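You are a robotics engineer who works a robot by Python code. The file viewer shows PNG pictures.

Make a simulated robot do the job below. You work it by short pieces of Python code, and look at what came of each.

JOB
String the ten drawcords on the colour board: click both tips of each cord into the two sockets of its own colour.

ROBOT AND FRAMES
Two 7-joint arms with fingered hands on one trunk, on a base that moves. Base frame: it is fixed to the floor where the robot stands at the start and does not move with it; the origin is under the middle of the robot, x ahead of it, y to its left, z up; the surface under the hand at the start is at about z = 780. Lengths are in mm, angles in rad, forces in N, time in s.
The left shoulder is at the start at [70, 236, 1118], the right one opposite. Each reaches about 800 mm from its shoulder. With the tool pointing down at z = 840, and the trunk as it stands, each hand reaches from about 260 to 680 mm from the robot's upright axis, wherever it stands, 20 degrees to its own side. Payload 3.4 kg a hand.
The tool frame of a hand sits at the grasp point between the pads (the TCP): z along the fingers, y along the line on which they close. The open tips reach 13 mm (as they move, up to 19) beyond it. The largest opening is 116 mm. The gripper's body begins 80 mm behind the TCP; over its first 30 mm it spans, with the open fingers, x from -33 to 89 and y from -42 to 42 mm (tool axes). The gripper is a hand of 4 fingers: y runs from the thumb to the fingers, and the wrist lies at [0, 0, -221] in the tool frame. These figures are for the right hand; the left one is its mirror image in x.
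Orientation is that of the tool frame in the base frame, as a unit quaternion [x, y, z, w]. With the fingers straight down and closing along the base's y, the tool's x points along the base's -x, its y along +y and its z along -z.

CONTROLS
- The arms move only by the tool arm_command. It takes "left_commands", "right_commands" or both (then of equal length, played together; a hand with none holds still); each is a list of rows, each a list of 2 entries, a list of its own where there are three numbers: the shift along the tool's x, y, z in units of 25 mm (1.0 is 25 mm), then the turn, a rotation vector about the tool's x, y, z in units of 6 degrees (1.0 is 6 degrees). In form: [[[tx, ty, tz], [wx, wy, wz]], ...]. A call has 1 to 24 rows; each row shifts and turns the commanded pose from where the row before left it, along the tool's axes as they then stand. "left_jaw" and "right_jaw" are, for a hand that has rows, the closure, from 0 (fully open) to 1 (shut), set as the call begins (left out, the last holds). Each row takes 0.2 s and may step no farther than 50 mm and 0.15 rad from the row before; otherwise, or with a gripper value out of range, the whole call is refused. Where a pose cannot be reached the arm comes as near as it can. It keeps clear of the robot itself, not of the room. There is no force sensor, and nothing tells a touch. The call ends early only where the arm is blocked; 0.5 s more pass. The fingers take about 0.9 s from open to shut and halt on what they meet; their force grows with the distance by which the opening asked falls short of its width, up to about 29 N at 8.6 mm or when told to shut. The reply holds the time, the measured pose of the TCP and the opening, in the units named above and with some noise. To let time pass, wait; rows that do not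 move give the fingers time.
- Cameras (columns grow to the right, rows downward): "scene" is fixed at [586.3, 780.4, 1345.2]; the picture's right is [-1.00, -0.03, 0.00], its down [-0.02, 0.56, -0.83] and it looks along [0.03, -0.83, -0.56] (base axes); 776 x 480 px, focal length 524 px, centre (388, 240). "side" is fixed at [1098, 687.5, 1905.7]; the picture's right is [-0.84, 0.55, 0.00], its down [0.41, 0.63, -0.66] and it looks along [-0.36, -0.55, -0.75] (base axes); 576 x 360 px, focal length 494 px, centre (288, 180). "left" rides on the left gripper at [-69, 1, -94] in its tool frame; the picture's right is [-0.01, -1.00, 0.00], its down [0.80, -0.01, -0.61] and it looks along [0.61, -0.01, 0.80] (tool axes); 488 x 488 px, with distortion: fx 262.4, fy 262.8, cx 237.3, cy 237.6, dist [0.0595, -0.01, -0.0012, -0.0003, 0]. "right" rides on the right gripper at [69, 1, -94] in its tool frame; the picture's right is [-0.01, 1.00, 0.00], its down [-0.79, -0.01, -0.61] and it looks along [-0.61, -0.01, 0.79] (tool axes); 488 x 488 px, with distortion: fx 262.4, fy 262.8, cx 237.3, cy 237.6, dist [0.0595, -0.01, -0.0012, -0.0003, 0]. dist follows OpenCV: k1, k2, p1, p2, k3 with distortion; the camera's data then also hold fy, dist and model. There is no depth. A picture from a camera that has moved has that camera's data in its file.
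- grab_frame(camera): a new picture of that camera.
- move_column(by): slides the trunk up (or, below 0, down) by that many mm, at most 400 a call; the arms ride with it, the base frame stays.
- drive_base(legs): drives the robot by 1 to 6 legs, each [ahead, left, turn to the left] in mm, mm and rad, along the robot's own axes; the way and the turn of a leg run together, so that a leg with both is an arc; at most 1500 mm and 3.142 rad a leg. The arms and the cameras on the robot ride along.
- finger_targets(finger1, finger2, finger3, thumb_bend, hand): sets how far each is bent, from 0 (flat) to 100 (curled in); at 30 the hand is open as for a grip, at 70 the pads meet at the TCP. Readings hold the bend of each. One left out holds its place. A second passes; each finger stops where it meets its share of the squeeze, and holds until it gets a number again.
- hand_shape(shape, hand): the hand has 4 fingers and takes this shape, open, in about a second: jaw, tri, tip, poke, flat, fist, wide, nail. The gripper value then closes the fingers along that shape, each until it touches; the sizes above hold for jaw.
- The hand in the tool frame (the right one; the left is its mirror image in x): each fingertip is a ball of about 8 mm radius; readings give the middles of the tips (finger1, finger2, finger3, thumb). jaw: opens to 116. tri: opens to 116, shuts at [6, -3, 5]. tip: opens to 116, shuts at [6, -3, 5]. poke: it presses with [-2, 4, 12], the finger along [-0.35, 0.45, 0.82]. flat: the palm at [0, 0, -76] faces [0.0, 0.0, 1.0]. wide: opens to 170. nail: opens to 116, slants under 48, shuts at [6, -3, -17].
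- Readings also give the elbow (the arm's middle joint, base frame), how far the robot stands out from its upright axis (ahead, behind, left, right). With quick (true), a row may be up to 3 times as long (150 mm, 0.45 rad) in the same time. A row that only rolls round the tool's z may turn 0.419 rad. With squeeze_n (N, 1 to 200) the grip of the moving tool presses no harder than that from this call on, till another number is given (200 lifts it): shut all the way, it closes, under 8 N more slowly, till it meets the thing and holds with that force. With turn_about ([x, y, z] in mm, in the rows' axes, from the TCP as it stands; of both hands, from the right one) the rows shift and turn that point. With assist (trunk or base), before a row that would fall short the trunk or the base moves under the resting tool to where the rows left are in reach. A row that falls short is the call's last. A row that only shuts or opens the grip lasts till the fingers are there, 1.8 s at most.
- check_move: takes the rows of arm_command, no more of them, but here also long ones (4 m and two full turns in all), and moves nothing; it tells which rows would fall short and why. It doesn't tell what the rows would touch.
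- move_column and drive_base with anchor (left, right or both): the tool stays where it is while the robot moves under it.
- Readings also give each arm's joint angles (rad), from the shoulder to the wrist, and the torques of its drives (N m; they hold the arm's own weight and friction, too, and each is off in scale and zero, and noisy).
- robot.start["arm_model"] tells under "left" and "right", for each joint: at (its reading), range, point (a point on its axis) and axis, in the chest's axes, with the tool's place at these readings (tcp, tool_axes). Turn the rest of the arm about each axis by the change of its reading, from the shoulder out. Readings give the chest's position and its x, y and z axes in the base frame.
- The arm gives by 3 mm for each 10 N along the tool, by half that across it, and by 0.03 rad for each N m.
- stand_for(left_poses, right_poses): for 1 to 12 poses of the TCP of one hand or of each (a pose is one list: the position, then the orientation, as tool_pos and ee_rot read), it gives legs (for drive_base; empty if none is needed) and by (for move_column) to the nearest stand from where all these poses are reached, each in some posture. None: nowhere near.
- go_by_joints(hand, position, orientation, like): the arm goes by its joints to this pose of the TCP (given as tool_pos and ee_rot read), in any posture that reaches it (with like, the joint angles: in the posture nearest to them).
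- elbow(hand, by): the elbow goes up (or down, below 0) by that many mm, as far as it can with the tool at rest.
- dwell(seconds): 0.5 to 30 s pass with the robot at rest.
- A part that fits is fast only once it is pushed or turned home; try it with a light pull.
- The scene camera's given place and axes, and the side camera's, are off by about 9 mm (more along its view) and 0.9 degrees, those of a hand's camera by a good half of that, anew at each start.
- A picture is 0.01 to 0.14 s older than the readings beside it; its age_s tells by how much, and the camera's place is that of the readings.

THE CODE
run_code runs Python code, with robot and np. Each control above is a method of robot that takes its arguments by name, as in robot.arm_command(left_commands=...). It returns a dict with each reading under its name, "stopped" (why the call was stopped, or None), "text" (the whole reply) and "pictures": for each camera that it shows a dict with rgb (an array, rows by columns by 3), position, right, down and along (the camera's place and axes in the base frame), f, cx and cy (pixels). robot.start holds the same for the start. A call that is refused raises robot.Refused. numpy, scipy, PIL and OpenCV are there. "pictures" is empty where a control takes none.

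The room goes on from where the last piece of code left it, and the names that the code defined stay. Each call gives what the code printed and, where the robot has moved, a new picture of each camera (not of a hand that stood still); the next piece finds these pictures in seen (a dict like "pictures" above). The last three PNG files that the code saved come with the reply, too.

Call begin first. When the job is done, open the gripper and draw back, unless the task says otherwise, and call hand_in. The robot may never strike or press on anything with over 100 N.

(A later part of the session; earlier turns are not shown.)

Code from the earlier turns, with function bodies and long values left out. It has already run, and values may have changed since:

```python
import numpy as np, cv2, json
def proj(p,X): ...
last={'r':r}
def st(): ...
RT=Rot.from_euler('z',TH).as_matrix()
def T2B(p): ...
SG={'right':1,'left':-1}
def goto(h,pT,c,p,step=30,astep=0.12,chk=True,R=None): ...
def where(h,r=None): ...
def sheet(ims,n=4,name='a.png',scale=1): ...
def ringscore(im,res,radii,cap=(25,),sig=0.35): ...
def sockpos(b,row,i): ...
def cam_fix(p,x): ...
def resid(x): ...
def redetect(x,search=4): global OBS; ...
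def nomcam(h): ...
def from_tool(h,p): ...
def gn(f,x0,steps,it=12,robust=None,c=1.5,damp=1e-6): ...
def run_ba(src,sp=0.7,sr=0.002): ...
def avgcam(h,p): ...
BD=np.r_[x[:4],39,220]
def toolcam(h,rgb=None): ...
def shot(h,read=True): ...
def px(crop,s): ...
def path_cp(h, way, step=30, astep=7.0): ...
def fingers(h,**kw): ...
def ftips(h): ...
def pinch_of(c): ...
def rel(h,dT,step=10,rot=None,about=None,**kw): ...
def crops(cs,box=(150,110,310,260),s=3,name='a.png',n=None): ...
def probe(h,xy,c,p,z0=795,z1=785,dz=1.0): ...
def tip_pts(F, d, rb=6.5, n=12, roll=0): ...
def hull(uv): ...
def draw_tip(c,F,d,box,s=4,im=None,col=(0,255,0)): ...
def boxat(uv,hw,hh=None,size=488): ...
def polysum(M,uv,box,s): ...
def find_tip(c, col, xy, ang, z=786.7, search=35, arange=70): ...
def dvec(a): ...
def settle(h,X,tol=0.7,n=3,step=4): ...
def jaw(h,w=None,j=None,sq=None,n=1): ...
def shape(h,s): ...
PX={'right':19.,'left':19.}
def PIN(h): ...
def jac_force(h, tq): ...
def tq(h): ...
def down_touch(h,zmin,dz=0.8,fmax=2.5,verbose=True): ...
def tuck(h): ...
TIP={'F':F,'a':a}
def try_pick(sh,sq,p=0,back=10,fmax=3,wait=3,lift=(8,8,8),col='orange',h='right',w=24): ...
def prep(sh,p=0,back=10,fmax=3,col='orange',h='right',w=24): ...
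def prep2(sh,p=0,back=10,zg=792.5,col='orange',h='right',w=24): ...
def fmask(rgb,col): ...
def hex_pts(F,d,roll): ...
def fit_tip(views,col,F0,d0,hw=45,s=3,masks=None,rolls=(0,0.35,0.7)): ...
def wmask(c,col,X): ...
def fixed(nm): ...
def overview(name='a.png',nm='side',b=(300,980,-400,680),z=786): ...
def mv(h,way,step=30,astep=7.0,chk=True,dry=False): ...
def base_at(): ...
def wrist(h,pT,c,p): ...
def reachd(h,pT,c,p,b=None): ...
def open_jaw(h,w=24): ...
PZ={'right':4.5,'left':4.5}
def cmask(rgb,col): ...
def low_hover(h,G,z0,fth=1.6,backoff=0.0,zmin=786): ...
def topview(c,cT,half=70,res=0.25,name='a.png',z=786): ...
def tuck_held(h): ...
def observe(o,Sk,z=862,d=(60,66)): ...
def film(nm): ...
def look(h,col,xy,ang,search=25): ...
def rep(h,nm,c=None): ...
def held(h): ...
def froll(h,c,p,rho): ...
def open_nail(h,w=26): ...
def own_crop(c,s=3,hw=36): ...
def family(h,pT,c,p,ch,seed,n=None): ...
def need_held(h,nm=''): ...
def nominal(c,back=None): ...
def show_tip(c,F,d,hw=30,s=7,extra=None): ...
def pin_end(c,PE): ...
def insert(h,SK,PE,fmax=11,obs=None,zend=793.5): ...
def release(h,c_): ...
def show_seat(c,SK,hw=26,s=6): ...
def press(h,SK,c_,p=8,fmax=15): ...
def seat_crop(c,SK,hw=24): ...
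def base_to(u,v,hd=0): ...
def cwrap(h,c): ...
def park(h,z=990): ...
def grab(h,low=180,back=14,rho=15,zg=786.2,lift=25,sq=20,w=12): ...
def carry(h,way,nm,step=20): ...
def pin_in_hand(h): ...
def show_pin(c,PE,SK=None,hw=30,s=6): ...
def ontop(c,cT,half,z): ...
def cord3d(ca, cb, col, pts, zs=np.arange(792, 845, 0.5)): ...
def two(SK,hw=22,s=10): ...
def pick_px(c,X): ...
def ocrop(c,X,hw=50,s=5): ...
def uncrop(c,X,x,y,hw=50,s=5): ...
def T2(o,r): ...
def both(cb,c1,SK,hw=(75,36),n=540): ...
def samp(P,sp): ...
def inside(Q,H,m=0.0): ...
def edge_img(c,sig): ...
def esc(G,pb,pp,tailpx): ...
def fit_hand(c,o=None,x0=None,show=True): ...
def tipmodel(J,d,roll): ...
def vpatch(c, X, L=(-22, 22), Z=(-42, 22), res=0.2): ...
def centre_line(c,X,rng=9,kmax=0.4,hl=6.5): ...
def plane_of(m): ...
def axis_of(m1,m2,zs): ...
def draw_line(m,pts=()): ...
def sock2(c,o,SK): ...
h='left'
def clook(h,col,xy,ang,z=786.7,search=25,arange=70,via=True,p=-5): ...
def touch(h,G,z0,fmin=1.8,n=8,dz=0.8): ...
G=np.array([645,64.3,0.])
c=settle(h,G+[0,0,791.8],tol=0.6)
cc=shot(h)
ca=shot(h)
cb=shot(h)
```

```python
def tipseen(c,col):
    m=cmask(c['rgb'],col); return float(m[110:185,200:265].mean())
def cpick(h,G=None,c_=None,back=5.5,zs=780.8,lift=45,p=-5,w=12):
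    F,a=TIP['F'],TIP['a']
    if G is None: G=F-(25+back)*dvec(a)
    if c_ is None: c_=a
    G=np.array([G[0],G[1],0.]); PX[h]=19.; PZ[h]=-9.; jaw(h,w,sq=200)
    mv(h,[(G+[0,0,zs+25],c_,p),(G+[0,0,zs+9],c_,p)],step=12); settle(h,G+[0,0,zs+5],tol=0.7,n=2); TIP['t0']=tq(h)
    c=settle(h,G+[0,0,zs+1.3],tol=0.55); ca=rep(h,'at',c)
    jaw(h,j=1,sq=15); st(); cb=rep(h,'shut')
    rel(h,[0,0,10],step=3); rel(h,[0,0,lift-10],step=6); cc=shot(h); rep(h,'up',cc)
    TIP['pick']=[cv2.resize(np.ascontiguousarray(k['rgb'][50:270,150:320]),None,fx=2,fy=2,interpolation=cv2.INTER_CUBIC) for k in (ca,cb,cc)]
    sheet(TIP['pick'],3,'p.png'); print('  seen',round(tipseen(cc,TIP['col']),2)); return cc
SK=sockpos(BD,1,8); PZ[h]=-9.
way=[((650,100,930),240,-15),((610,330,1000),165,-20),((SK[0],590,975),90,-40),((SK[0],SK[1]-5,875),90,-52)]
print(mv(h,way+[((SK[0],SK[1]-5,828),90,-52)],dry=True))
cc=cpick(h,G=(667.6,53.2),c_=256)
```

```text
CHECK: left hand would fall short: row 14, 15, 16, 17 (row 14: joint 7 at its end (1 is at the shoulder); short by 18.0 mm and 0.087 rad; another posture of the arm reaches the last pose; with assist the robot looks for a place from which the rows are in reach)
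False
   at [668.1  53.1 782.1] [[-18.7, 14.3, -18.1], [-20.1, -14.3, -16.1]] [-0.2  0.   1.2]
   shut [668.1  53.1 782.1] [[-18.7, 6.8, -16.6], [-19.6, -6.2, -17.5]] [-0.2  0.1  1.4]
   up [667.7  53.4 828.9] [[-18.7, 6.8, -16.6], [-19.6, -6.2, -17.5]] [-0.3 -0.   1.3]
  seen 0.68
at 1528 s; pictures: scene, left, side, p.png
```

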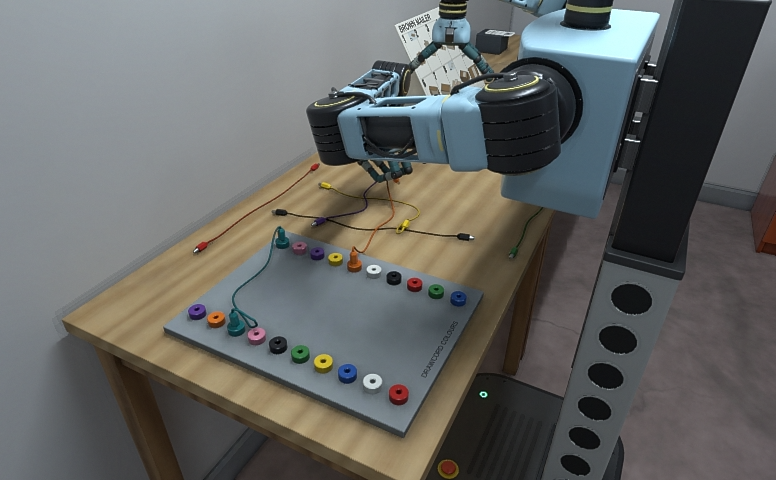

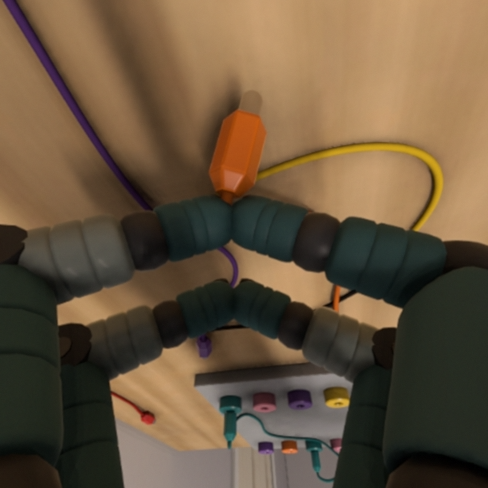

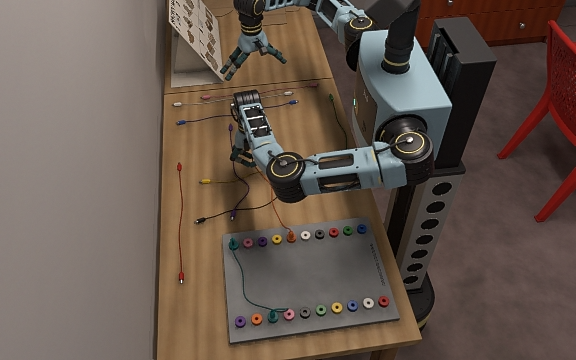

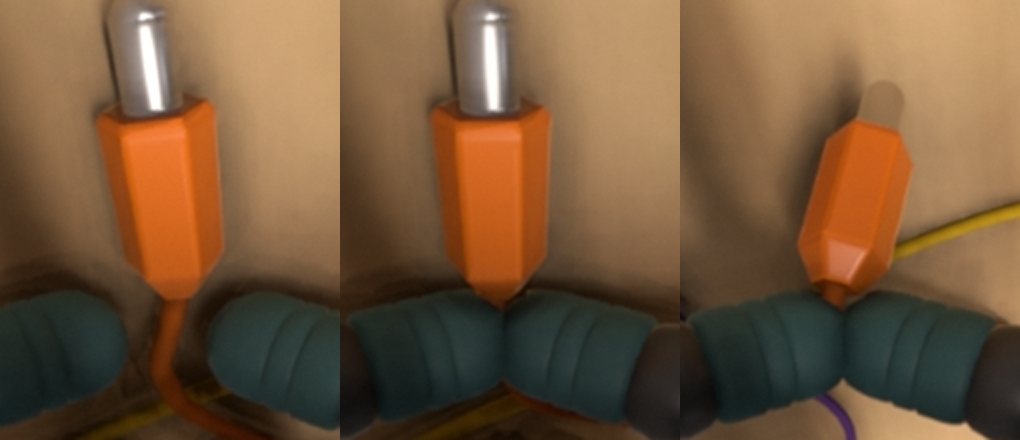

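```python
print(np.round(last['r']['left_joint angles'],2), [j['range'] for j in robot.start['arm_model']['left']['joints']] if 'joints' in robot.start['arm_model']['left'] else robot.start['arm_model']['left'].keys())
for way in ([((650,100,930),240,-5),((640,330,960),180,-5),((SK[0],590,960),110,-5),((SK[0],590,940),90,-30),((SK[0],SK[1]-5,875),90,-45)],
            [((650,100,930),240,-5),((640,330,960),180,-5),((SK[0],590,960),130,-5),((SK[0],590,930),110,-30),((SK[0],SK[1]-5,875),110,-45)]):
    print(mv(h,way+[((SK[0],SK[1]-5,828),way[-1][1],-52)],dry=True))
```

```text
[ 1.32 -0.04 -1.55  1.38  1.29 -1.63  1.16] dict_keys(['at', 'range', 'point', 'axis', 'slides', 'tcp', 'tool_axes'])
CHECK: left hand would fall short: row 14, 15, 16, 17 (row 14: joint 7 at its end (1 is at the shoulder); short by 2.0 mm and 0.07 rad; another posture of the arm reaches the last pose; with assist the robot looks for a place from which the rows are in reach)
False
CHECK: left hand would fall short: row 15 (row 15: joint 7 at its end (1 is at the shoulder); short by 9.0 mm and 0.052 rad; another posture of the arm reaches the last pose; with assist the robot looks for a place from which the rows are in reach)
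False
at 1528 s; pictures: scene, side
```

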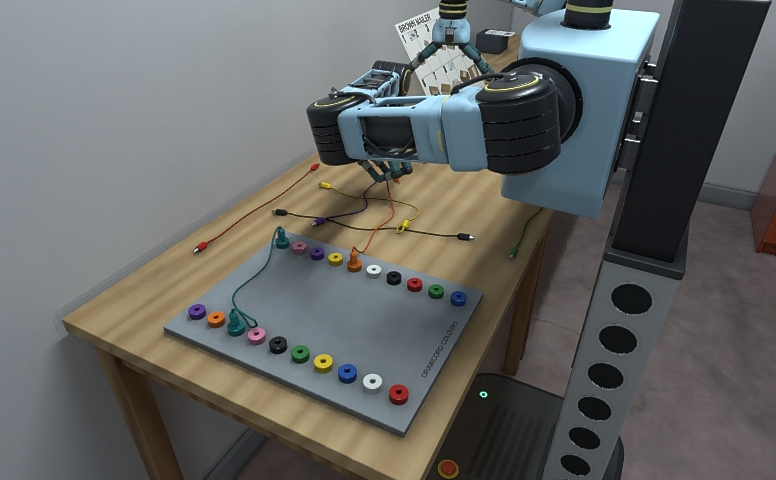

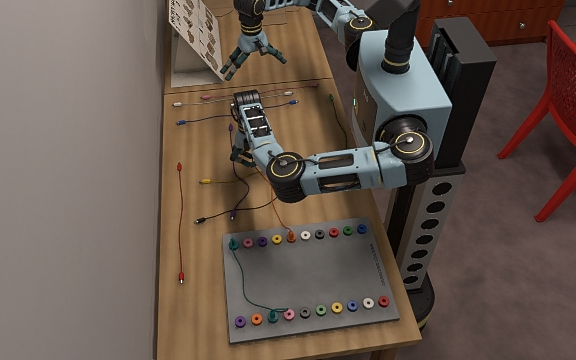

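```python
way=[((650,100,930),240,-5),((630,330,990),190,-5),((SK[0],590,975),145,-20),((SK[0],SK[1],885),135,-35)]
ok=mv(h,way+[((SK[0],SK[1]-5,828),135,-45)],dry=True); print(ok)
def observe2(SK,o='right',c=250,z=852,dist=112,p=-40):
    if last['r'][o+'_shape']!='wide': shape(o,'wide')
    if last['r'][o+'_gripper_width']<150: jaw(o,j=0,sq=200)
    PZ[o]=4.5; PX[o]=19.; X=np.r_[SK[:2],z]+dist*dvec(c)
    mv(o,[(X+dvec(c)*70+[0,0,90],c,-25),(X,c,p)])
if ok:
    mv(h,way[:1],step=15); print(tipseen(shot(h),'orange')); mv(h,way[1:],step=20); cb=shot(h); rep(h,'hover',cb); print(tipseen(cb,'orange'))
    observe2(SK); c1=shot('right'); cb=shot(h,read=False); x=where(h)[0]
    sheet([ocrop(cb,x+[0,0,-25],80,3),ocrop(c1,x+[0,0,-25],48,5)],2,'a.png')
```

```text
True
0.6137436032295227
   hover [701.6 563.1 884. ] [[-18.5, 7.6, -18.7], [-19.0, -4.7, -17.0]] [ 0.9 -3.1  0.9]
0.6338461637496948
at 1547 s; pictures: scene, right, left, side, a.png
```

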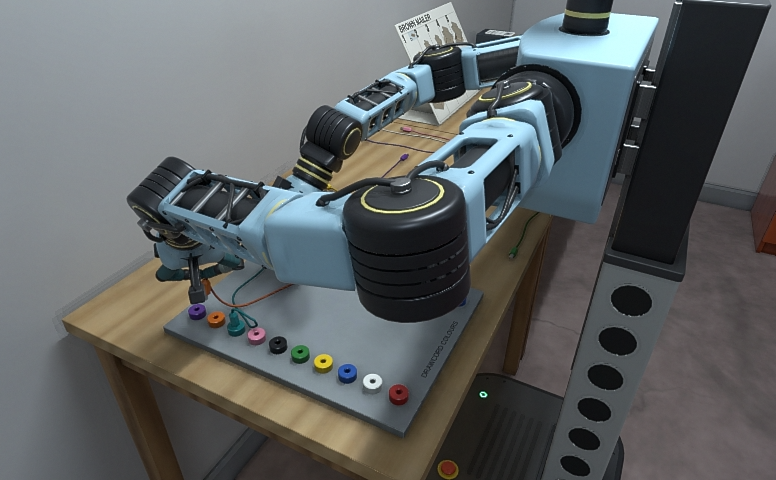

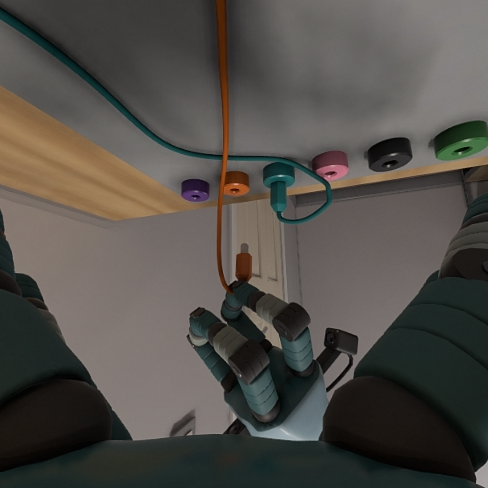

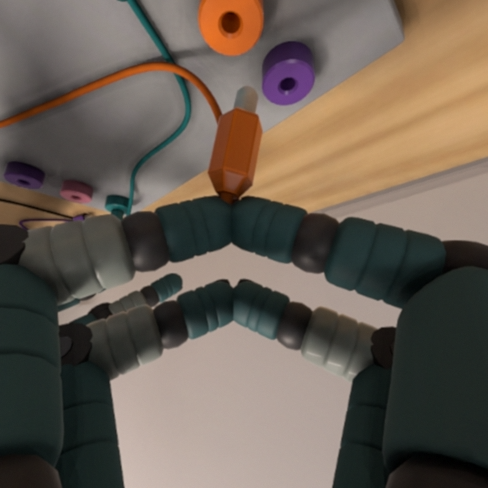

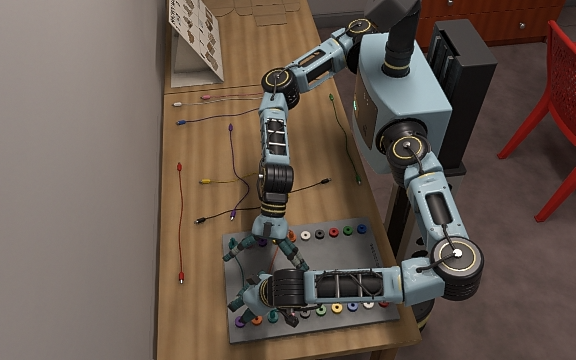

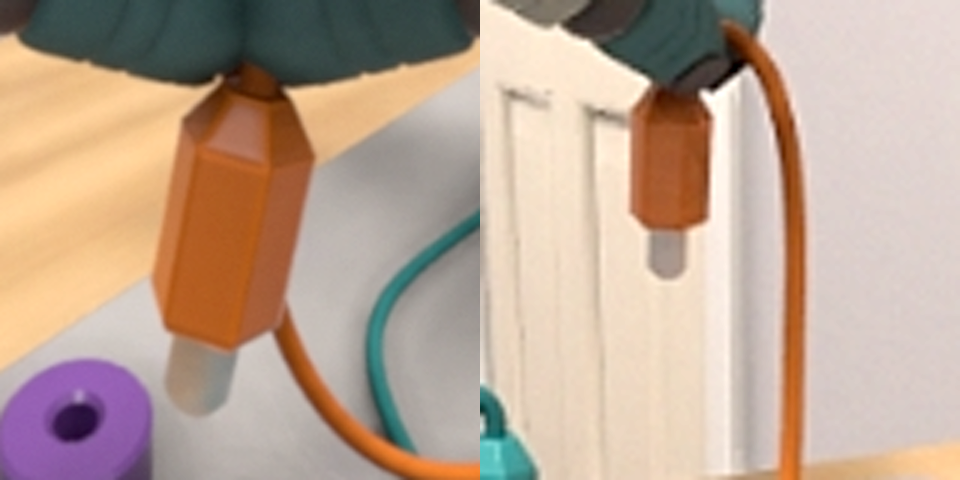

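```python
def front_z(m):
    f=cv2.GaussianBlur(np.log(m['im'].astype(np.float32)+12),(0,0),1.8); mm=f.mean(2,keepdims=True); f=np.concatenate([mm*0.8,(f-mm)*1.6],2); zs=np.arange(-17,-2,0.2); g=1
    for sgn in (-1,1):
        S=0
        for dl in (4.6,5.2):
            mx=((m['l0']+sgn*dl+m['k']*zs-m['l'][0])/0.2).astype(np.float32)[None]; my=((m['z'][0]-zs)/0.2).astype(np.float32)[None]; S=S+cv2.remap(f,mx,my,1)[0]/2
        d=np.sqrt(((S[8:]-S[:-8])**2).sum(1)); g=g*cv2.dilate(d[None].astype(np.float32),np.ones((1,7)))[0]+0*d
        g=g+0.02*d
    zz=zs[4:-4]; w=np.clip(g-0.8*g.max(),0,None); el=(m['o'][2]-m['X'][2]+9.5)/np.hypot(*(m['o']-m['X'])[:2])
    return m['X'][2]+(w*zz).sum()/w.sum()+3.5*el
def measure(h='left',o='right',SK=None,first=False):
    c=shot(h); q=shot(o,read=False); t,R=c['tool']
    if first: X=pin_end(c,np.array([25.*SG[h],(c['tips'][0,1]+c['tips'][3,1])/2,-10.5]))-[0,0,15.5]; its=(9,3)
    else: X=pin_end(c,TIP['Mid']); its=(4,)
    for rng in its:
        m1=centre_line(c,X,rng); m2=centre_line(q,X,rng+1)
        zf=front_z(m1) if first else X[2]-9.5; zf=np.clip(zf,X[2]-15,X[2]-6)
        Jw,Mw,Ew=axis_of(m1,m2,[zf+25,zf+9.5,zf-10]); X=Mw
    d=(Ew-Jw)/np.linalg.norm(Ew-Jw); TIP['Mid']=R.T@(T2B(Mw)-t); TIP['Et']=R.T@(T2B(Ew)-t); TIP['Jt']=R.T@(T2B(Jw)-t)
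    out=dict(J=Jw,E=Ew,d=d,s=(m1['s'],m2['s']),c=c,q=q); Ps=[None,None]; txt=''
    if SK is not None:
        out['S'],Ps=sock2(c,q,SK); txt=' off %s sockdev %s'%((Ew-out['S']).round(1),[(P-SK)[:2].round(1).tolist() for P in Ps])
    out['ims']=[draw_line(m,[P] if P is not None else []) for m,P in zip((m1,m2),Ps)]
    print('  lean',np.degrees(d[:2]).round(1),'Jt',TIP['Jt'].round(1),'s %.2f %.2f w %.1f %.1f'%(m1['s'],m2['s'],m1['w'],m2['w']),'Ez %.1f'%Ew[2]+txt); return out
def align(h,SK):
    M=measure(h,first=True); ims=M['ims']
    for k in range(2):
        rv=np.cross(M['d'],[0,0,-1.]); e=np.r_[SK[:2]-M['J'][:2],(826 if k==0 else 812.5)-M['E'][2]]
        if np.linalg.norm(rv)>0.35: sheet(ims,2,'a.png'); raise RuntimeError('lean too big')
        rel(h,[e[0],e[1],e[2]],step=6,rot=rv*(1 if np.linalg.norm(rv)>0.035 else 0),about=TIP['Jt'])
        M=measure(h,SK=SK if k else None)
    for k in range(3):
        e=M['S'][:2]-M['E'][:2]
        if np.abs(e).max()<0.9 or np.abs(e).max()>9: break
        rel(h,[e[0],e[1],0],step=3); M=measure(h,SK=SK)
    sheet(ims+M['ims'],4,'a.png'); print('  pose',where(h)); TIP['M']=M
    return M
M=align(h,SK)
```

```text
lean [2.8 8.3] Jt [-25.    2.2 -11.9] s 0.64 0.55 w 7.0 6.4 Ez 848.0
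  lean [1.7 4.4] Jt [-24.4   2.3 -11.2] s 0.73 0.63 w 7.4 6.2 Ez 825.3
  lean [0. 0.] Jt [-24.4   2.7 -11. ] s 0.70 0.64 w 6.8 6.4 Ez 812.2 off [-0.5  0.6  6.6] sockdev [[-1.8, 1.0], [0.9, 0.1]]
  pose (array([706.7, 557.1, 849.6]), np.float64(134.1), np.float64(-40.8))
at 1551 s; pictures: scene, left, side, a.png
```

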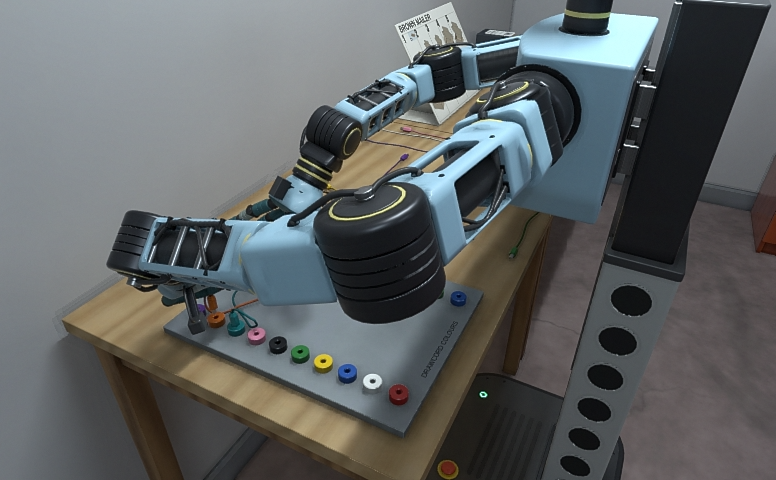

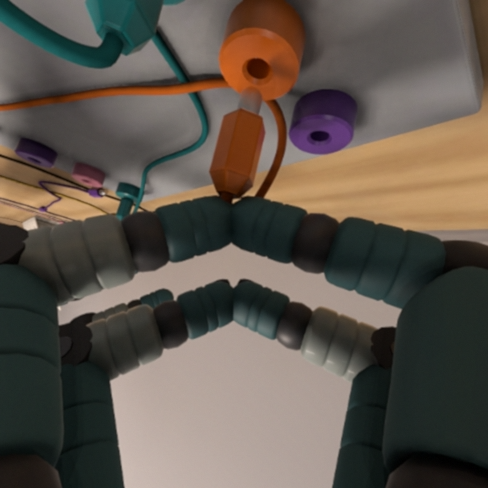

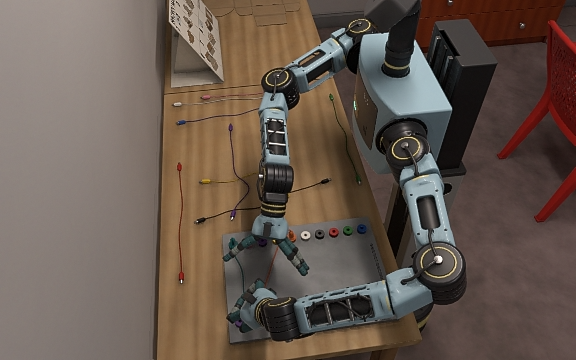

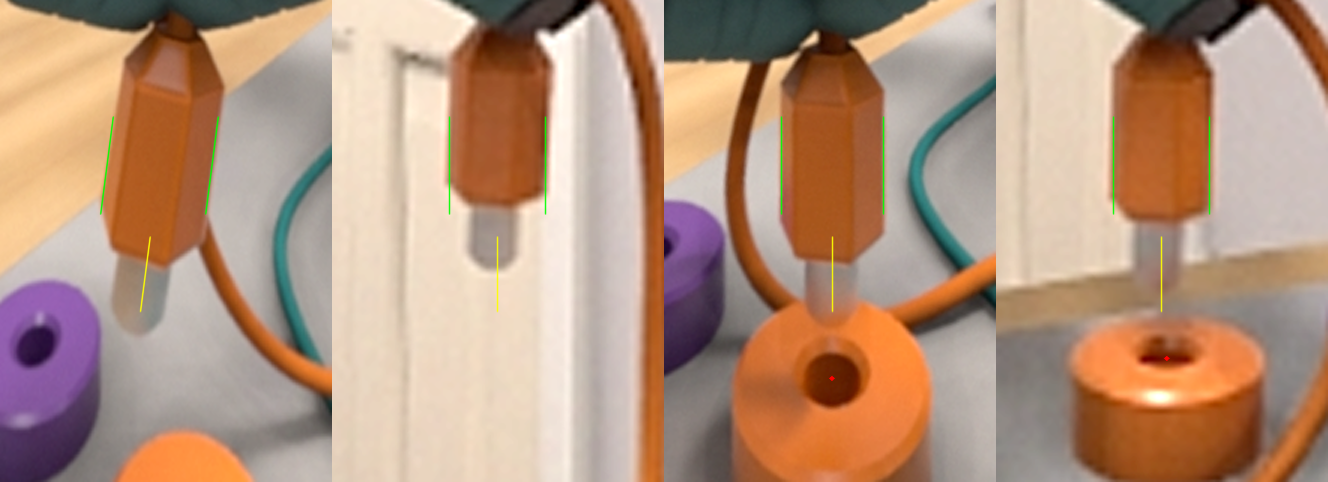

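```python
def push(h,SK,o='right',fmax=13):
    c=shot(h); TIP['t0']=tq(h); log=[]; Et=TIP['Et']; ims=[]; ok=False
    rel(h,[0,0,min(0,807.5-pin_end(c,Et)[2])],step=2)
    for k in range(22):
        rel(h,[0,0,-1.5]); c=shot(h); f=jac_force(h,tq(h)-TIP['t0']); x=pin_end(c,Et); log.append((round(float(x[2]),1),round(float(f[2]),1)))
        if f[2]>4.5 and x[2]>802.3: break
        if f[2]>fmax: ok=x[2]<797; break
        if x[2]<786: break
    print('  push',log,'lat',f[:2].round(1),'pinch z',pinch_of(c)[2].round(1)); TIP['f']=f[2]
    TIP['pim']=[ocrop(c,SK+[0,0,14],75,2),ocrop(shot(o,read=False),SK+[0,0,14],30,5)]
    if not ok: rel(h,[0,0,max(f[2]-1,0)/2.3],step=3); sheet(TIP['pim'],2,'b.png'); raise RuntimeError('push not as expected')
def letgo(h,SK,o='right'):
    rel(h,[0,0,TIP['f']/2.3],step=3); log=[]
    for k in range(8):
        c=shot(h); f=jac_force(h,tq(h)-TIP['t0']); log.append((round(float(pin_end(c,TIP['Et'])[2]),1),round(float(f[2]),1)))
        if f[2]<-2.5: break
        rel(h,[0,0,1.2])
    print('  pull',log); i0=ocrop(c,SK+[0,0,14],75,2); c_=where(h)[1]
    rel(h,[0,0,min(f[2],0)/2.3]); jaw(h,20,sq=200); st(); rel(h,dvec(c_)*8+[0,0,16],step=5); c=shot(h)
    sheet(TIP['pim']+[i0,ocrop(c,SK+[0,0,14],75,2),ocrop(shot(o,read=False),SK+[0,0,14],30,5)],5,'b.png')
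    rel(h,dvec(c_)*10+[0,0,50],step=12); return f[2]<-2.5
push(h,SK); print(letgo(h,SK))
```

```text
push [(805.5, 0.1), (805.0, -0.0), (803.3, 0.9), (800.9, 1.8), (800.7, 1.8), (800.3, 3.0), (798.6, 4.5), (797.3, 5.5), (796.3, 7.1), (795.8, 7.2), (793.6, 7.0), (792.2, 8.3), (792.1, 10.5), (791.8, 14.3)] lat [ 1.3 -1.3] pinch z 828.1
  pull [(793.3, 1.0), (794.1, 0.7), (795.4, -0.8), (796.4, -0.9), (797.3, -2.6)]
True
at 1580 s; pictures: scene, left, side, b.png
```

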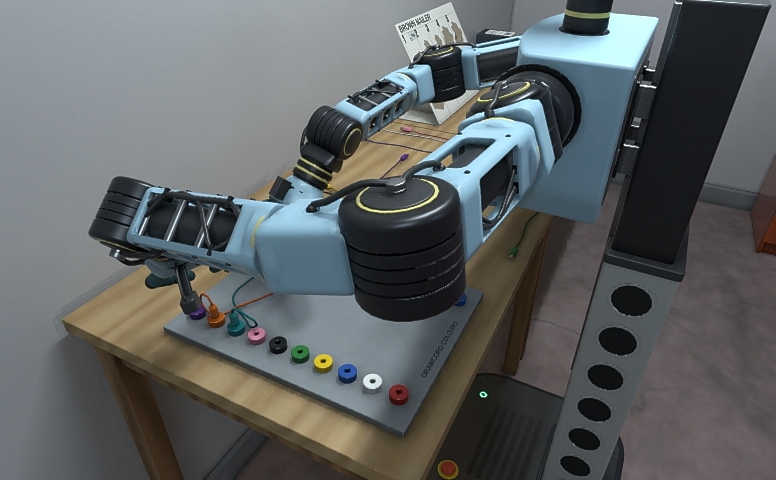

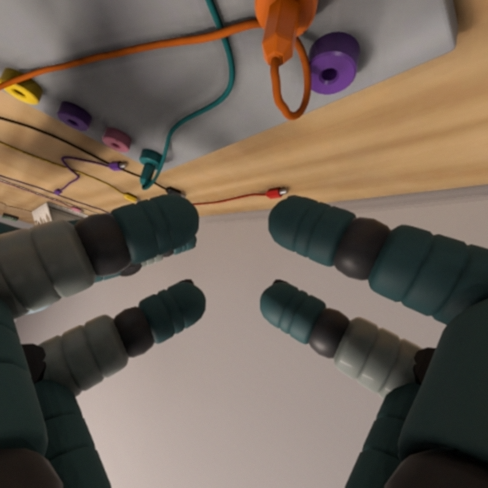

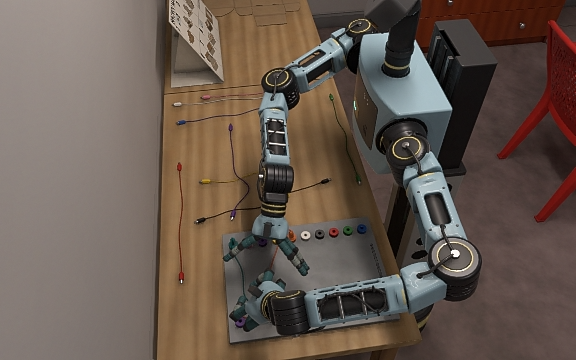

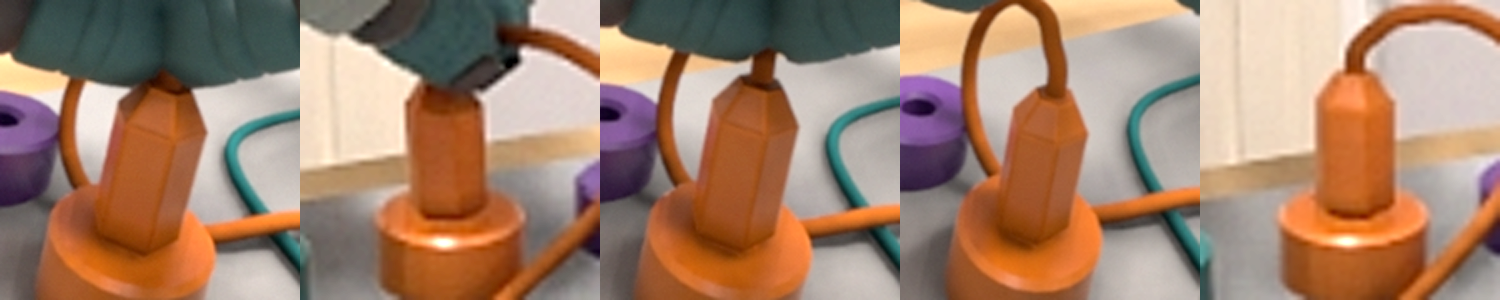

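```python
def obs_away(o='right'):
    x,c,p=where(o); mv(o,[(x+dvec(c)*50+[0,0,100],c,-20)]); park(o)
def up(h,z=960,c=None):
    x,c0,p=where(h); mv(h,[((x[0],x[1],max(z,x[2])),c or c0,-5)])
obs_away(); up(h,940,150)
clook(h,'purple',(738,225),80)
```

```text
Traceback (most recent call last):
  File "code141", line 5, in <module>
    obs_away(); up(h,940,150)
                ~~^^^^^^^^^^^
  File "code141", line 4, in up
    x,c0,p=where(h); mv(h,[((x[0],x[1],max(z,x[2])),c or c0,-5)])
                     ~~^^^^^^^^^^^^^^^^^^^^^^^^^^^^^^^^^^^^^^^^^^
  File "code55", line 15, in mv
    if not send(h,rows_from(p0,R0,ps)): raise RuntimeError('move stopped')
           ~~~~^^^^^^^^^^^^^^^^^^^^^^^
  File "code11", line 17, in send
    r=robot.arm_command(**{h+'_commands':rows[i:i+24]},**kw); last['r']=r
Refused: row 1 steps farther than a row can; nothing moved
at 1586 s; pictures: scene, right, side
```

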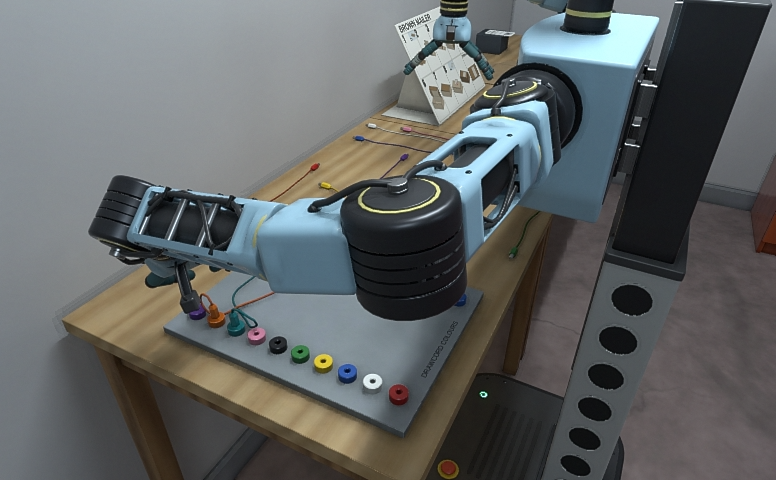

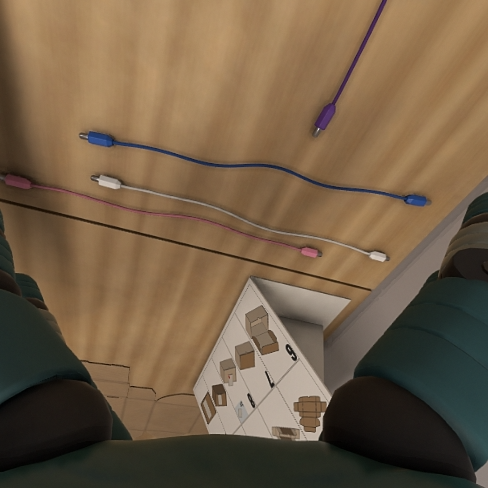

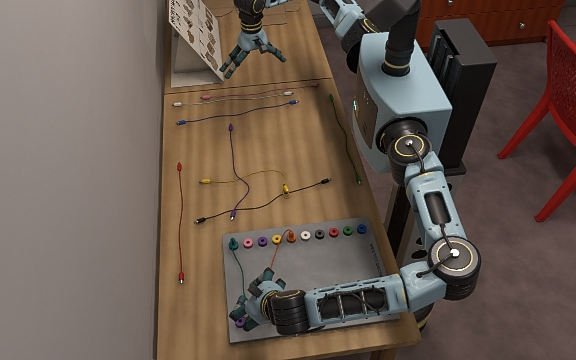

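```python
def up(h,z=950,c=None):
    x,c0,p=where(h)
    if not goto(h,(x[0],x[1],max(z,x[2])),c or c0,-5,astep=0.1): raise RuntimeError('up')
up(h,940,150)
clook(h,'purple',(738,225),80)
```

```text
found [741.  234.4 786.7] 74 0.86
at 1594 s; pictures: scene, left, side, t.png, a.png
```

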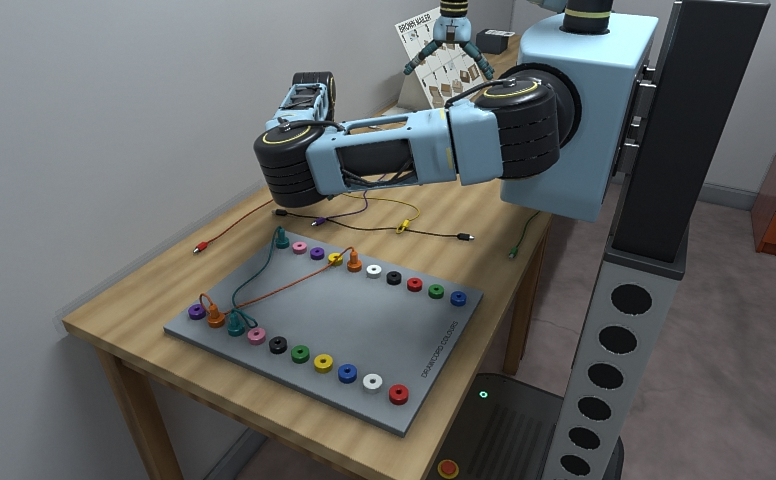

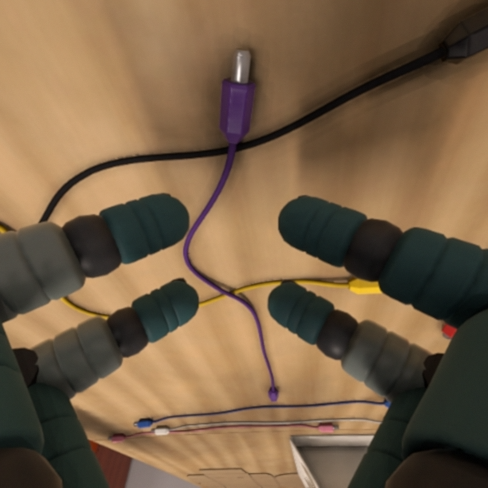

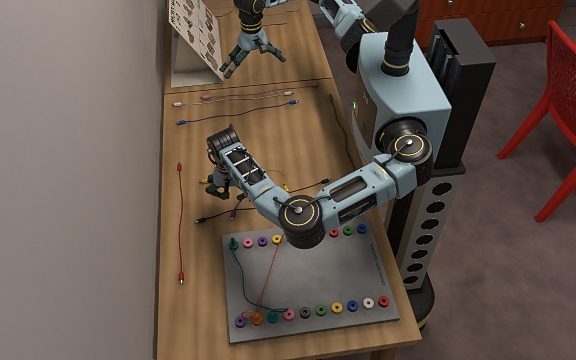

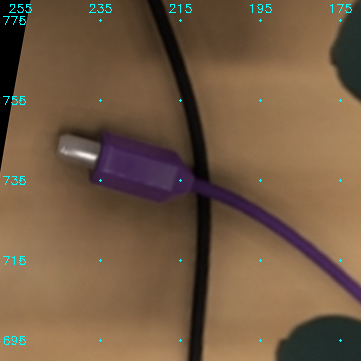

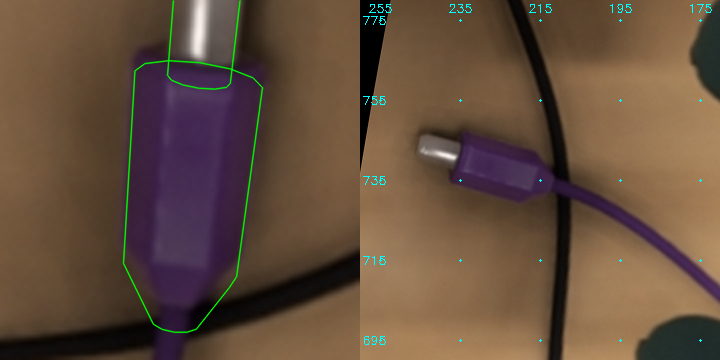

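```python
def rake(h,b0=-4,b1=22,w=20,zs=780.8,p=-5):
    F,a=TIP['F'],TIP['a']; G=F-(25+b0)*dvec(a); G[2]=0; jaw(h,w,sq=200)
    mv(h,[(G+[0,0,zs+25],a,p),(G+[0,0,zs+8],a,p)],step=12); settle(h,G+[0,0,zs+4],n=2); settle(h,G+[0,0,zs+0.9],tol=0.6,n=2)
    rel(h,-(b1-b0)*dvec(a),step=3); rel(h,[0,0,30]+3*dvec(a),step=8)
    return clook(h,TIP['col'],(F-12*dvec(a))[:2],a,search=15,arange=21)
rake(h)
```

```text
found [741.4 236.3 786.7] 74 0.83
at 1609 s; pictures: scene, left, side, t.png, a.png
```

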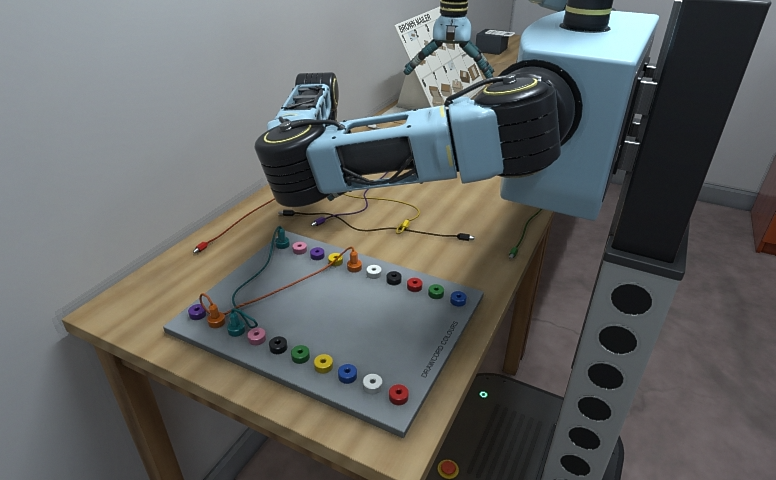

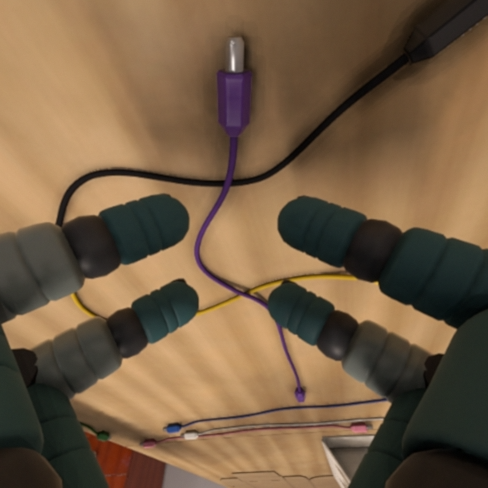

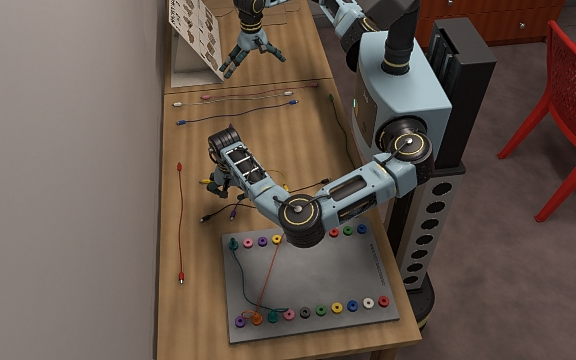

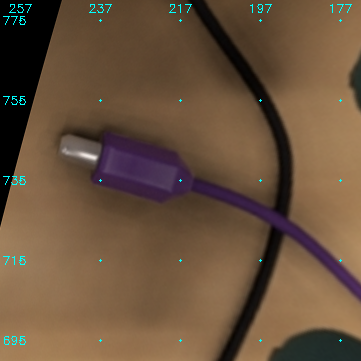

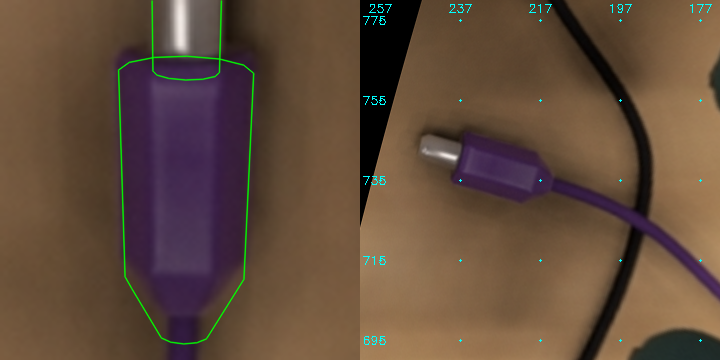

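```python
def tail_of(z=786.7):
    c,F,a=TIP['c'],TIP['F'],TIP['a']; m=cmask(c['rgb'],TIP['col']).astype(np.float32); s=np.arange(14,40,0.25); l=np.arange(-9,9.01,0.25); d=dvec(a); e=dvec(a+90)
    P=F-s[:,None,None]*d+l[None,:,None]*e; uv=proj(c,P.reshape(-1,3)@RT.T).reshape(len(s),len(l),2).astype(np.float32); M=cv2.remap(m,uv[...,0],uv[...,1],1)
    w=M.sum(1)*0.25; wc=np.median(w[s>31]); k=np.nonzero(w<wc+1.6)[0]; st_=s[k[0]] if len(k) else 25.
    i=np.argmin(np.abs(s-(st_+5))); lat=(M[i-3:i+4]*l).sum()/max(M[i-3:i+4].sum(),1e-6)
    print('  tail at',st_,'cord w',round(wc,1),'lat',round(lat,1)); return st_,lat
def cpick2(h,back=5.0,**kw):
    s,lat=tail_of(); s=float(np.clip(s,22,27)); lat=float(np.clip(lat,-3,3)); a=TIP['a']
    cc=cpick(h,G=TIP['F']-(s+back)*dvec(a)+lat*dvec(a+90),c_=a-np.degrees(np.arctan2(lat,5))*0.4,**kw)
    if tipseen(cc,TIP['col'])<0.3: raise RuntimeError('tip not seen in hand')
    return cc
SK=sockpos(BD,0,7); print(SK)
cpick2(h)
way=[((715,250,890),110,-20),((SK[0],SK[1],885),135,-38)]
print(mv(h,way+[((SK[0],SK[1]-5,828),135,-48)],dry=True))
mv(h,way,step=15); observe2(SK); M=align(h,SK)
```

```text
[665.435 340.178 804.556]
  tail at 22.5 cord w 2.4 lat 0.1
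   at [733.7 209.3 782.3] [[-19.0, 14.4, -17.0], [-18.4, -14.6, -16.4]] [ 0.1 -0.1 -0.2]
   shut [733.7 209.3 782.4] [[-19.2, 6.3, -17.7], [-19.3, -4.6, -17.7]] [-0.1 -0.1  0.6]
   up [735.3 211.6 826.5] [[-19.0, 7.0, -15.5], [-18.6, -4.1, -17.2]] [-0.1 -0.  -0.2]
  seen 0.61
True
  lean [-10.1  23.3] Jt [-24.1  -0.6 -13. ] s 0.54 0.49 w 6.4 6.4 Ez 850.7
Traceback (most recent call last):
  File "code144", line 16, in <module>
    mv(h,way,step=15); observe2(SK); M=align(h,SK)
                                       ~~~~~^^^^^^
  File "code139", line 29, in align
    if np.linalg.norm(rv)>0.35: sheet(ims,2,'a.png'); raise RuntimeError('lean too big')
                                                      ^^^^^^^^^^^^^^^^^^^^^^^^^^^^^^^^^^
RuntimeError: lean too big
at 1634 s; pictures: scene, right, left, side, p.png, a.png
```

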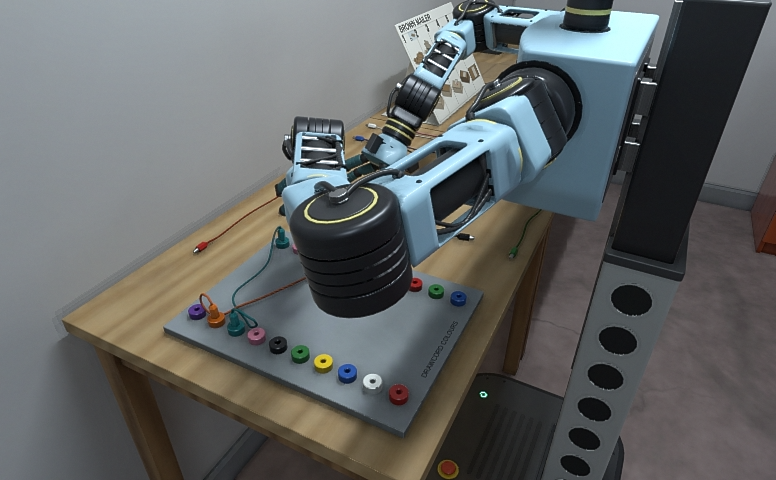

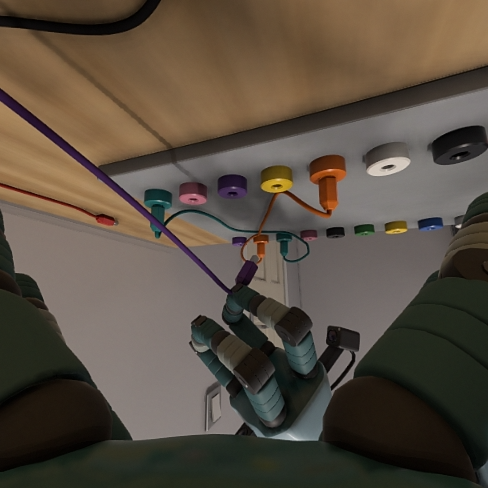

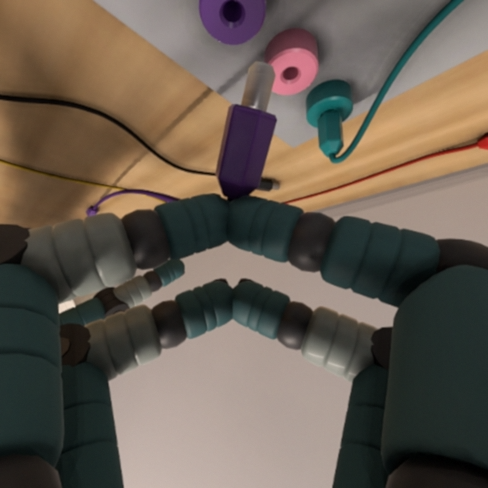

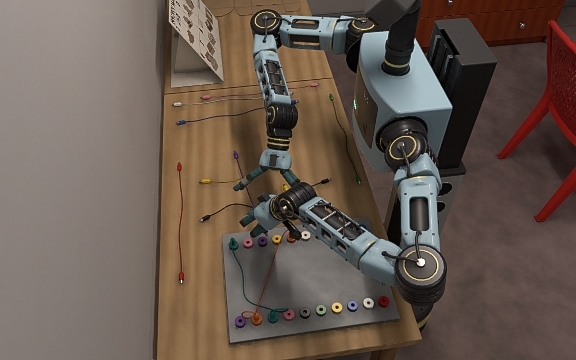

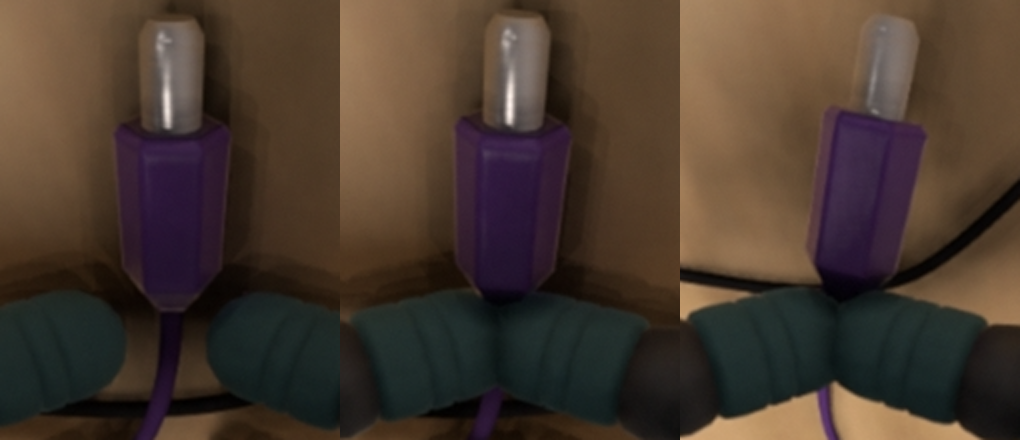

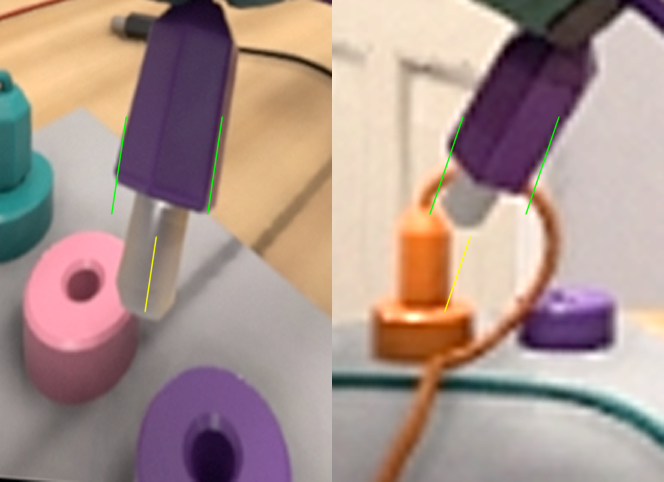

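```python
mv(h,[((SK[0]+12,SK[1]-10,868),135,-54)],step=8,astep=4)
M=measure(h,first=True); M2=measure(h); sheet(M['ims']+M2['ims'],4,'a.png'); print(where(h),last['r']['left_elbow'])
```

```text
lean [-4.3 27. ] Jt [-18.6   1.6 -11.1] s 0.62 0.51 w 7.0 6.2 Ez 832.9
  lean [-3.7 26.5] Jt [-18.8   1.6 -11.3] s 0.60 0.55 w 7.0 6.2 Ez 832.9
(array([676.7, 326.5, 866.6]), np.float64(135.2), np.float64(-54.0)) [615.0, 431.4, 1091.6]
at 1637 s; pictures: scene, left, side, a.png
```

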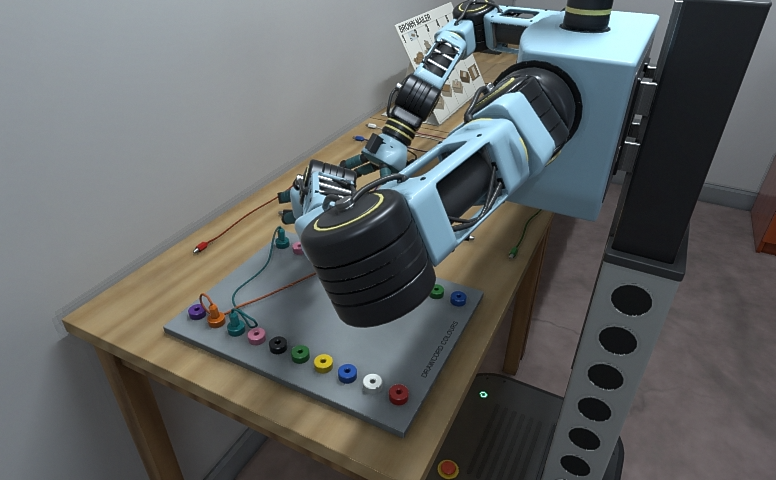

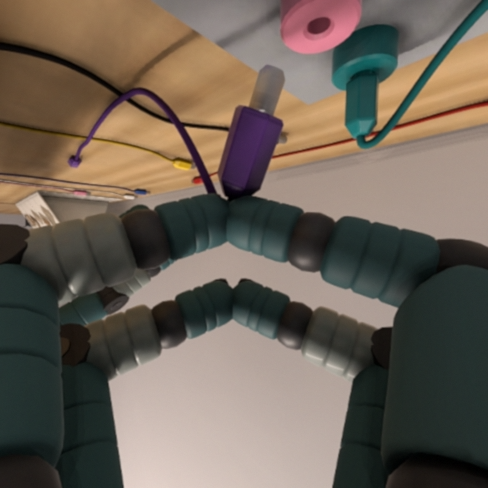

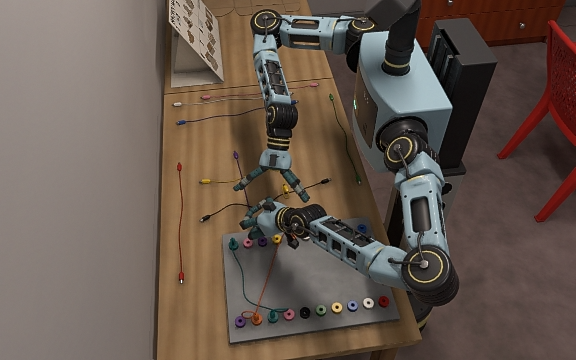

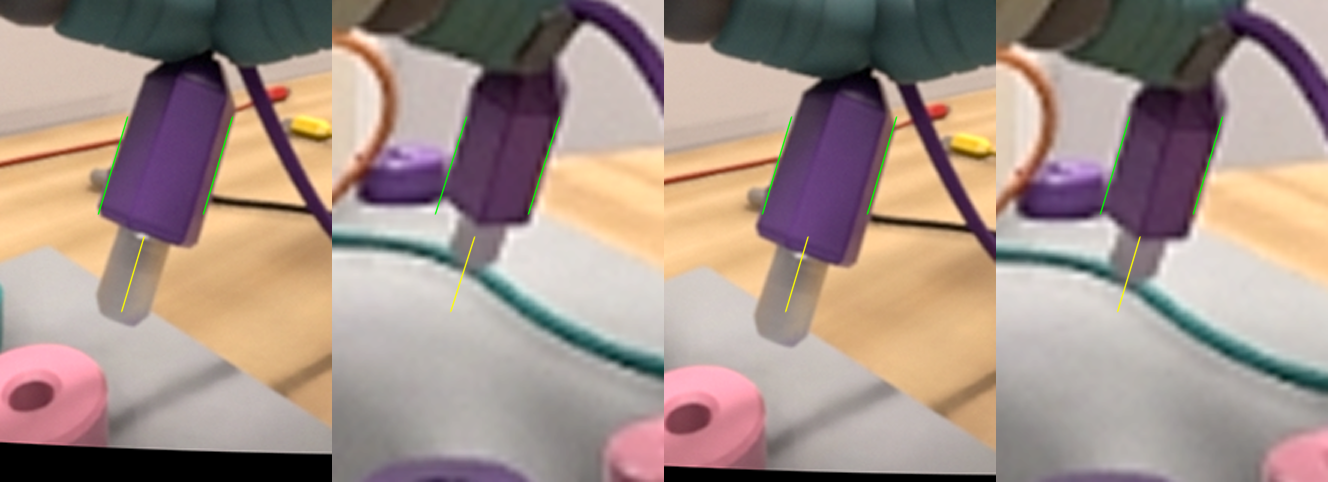

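```python
rv=np.cross(dvec(45),[0,0,-1.])*np.radians(10); M=M2
rel(h,[0,0,0],rot=rv,about=TIP['Jt']); M=measure(h)
e=np.r_[SK[:2]-M['E'][:2],814-M['E'][2]]; rel(h,[e[0],e[1],0],step=5); rel(h,[0,0,e[2]],step=4); M=measure(h,SK=SK); sheet(M['ims'],2,'a.png'); print(where(h))
```

```text
lean [-8.  19.7] Jt [-19.    1.3 -10.5] s 0.61 0.55 w 6.0 6.4 Ez 831.6
  lean [-9.1 19.2] Jt [-18.5   1.  -10. ] s 0.60 0.62 w 6.0 6.4 Ez 814.1 off [-1.   0.4  8.5] sockdev [[-1.8, 2.3], [2.6, 1.8]]
(array([673.9, 326.3, 848.8]), np.float64(135.2), np.float64(-54.3))
at 1641 s; pictures: scene, left, side, a.png
```

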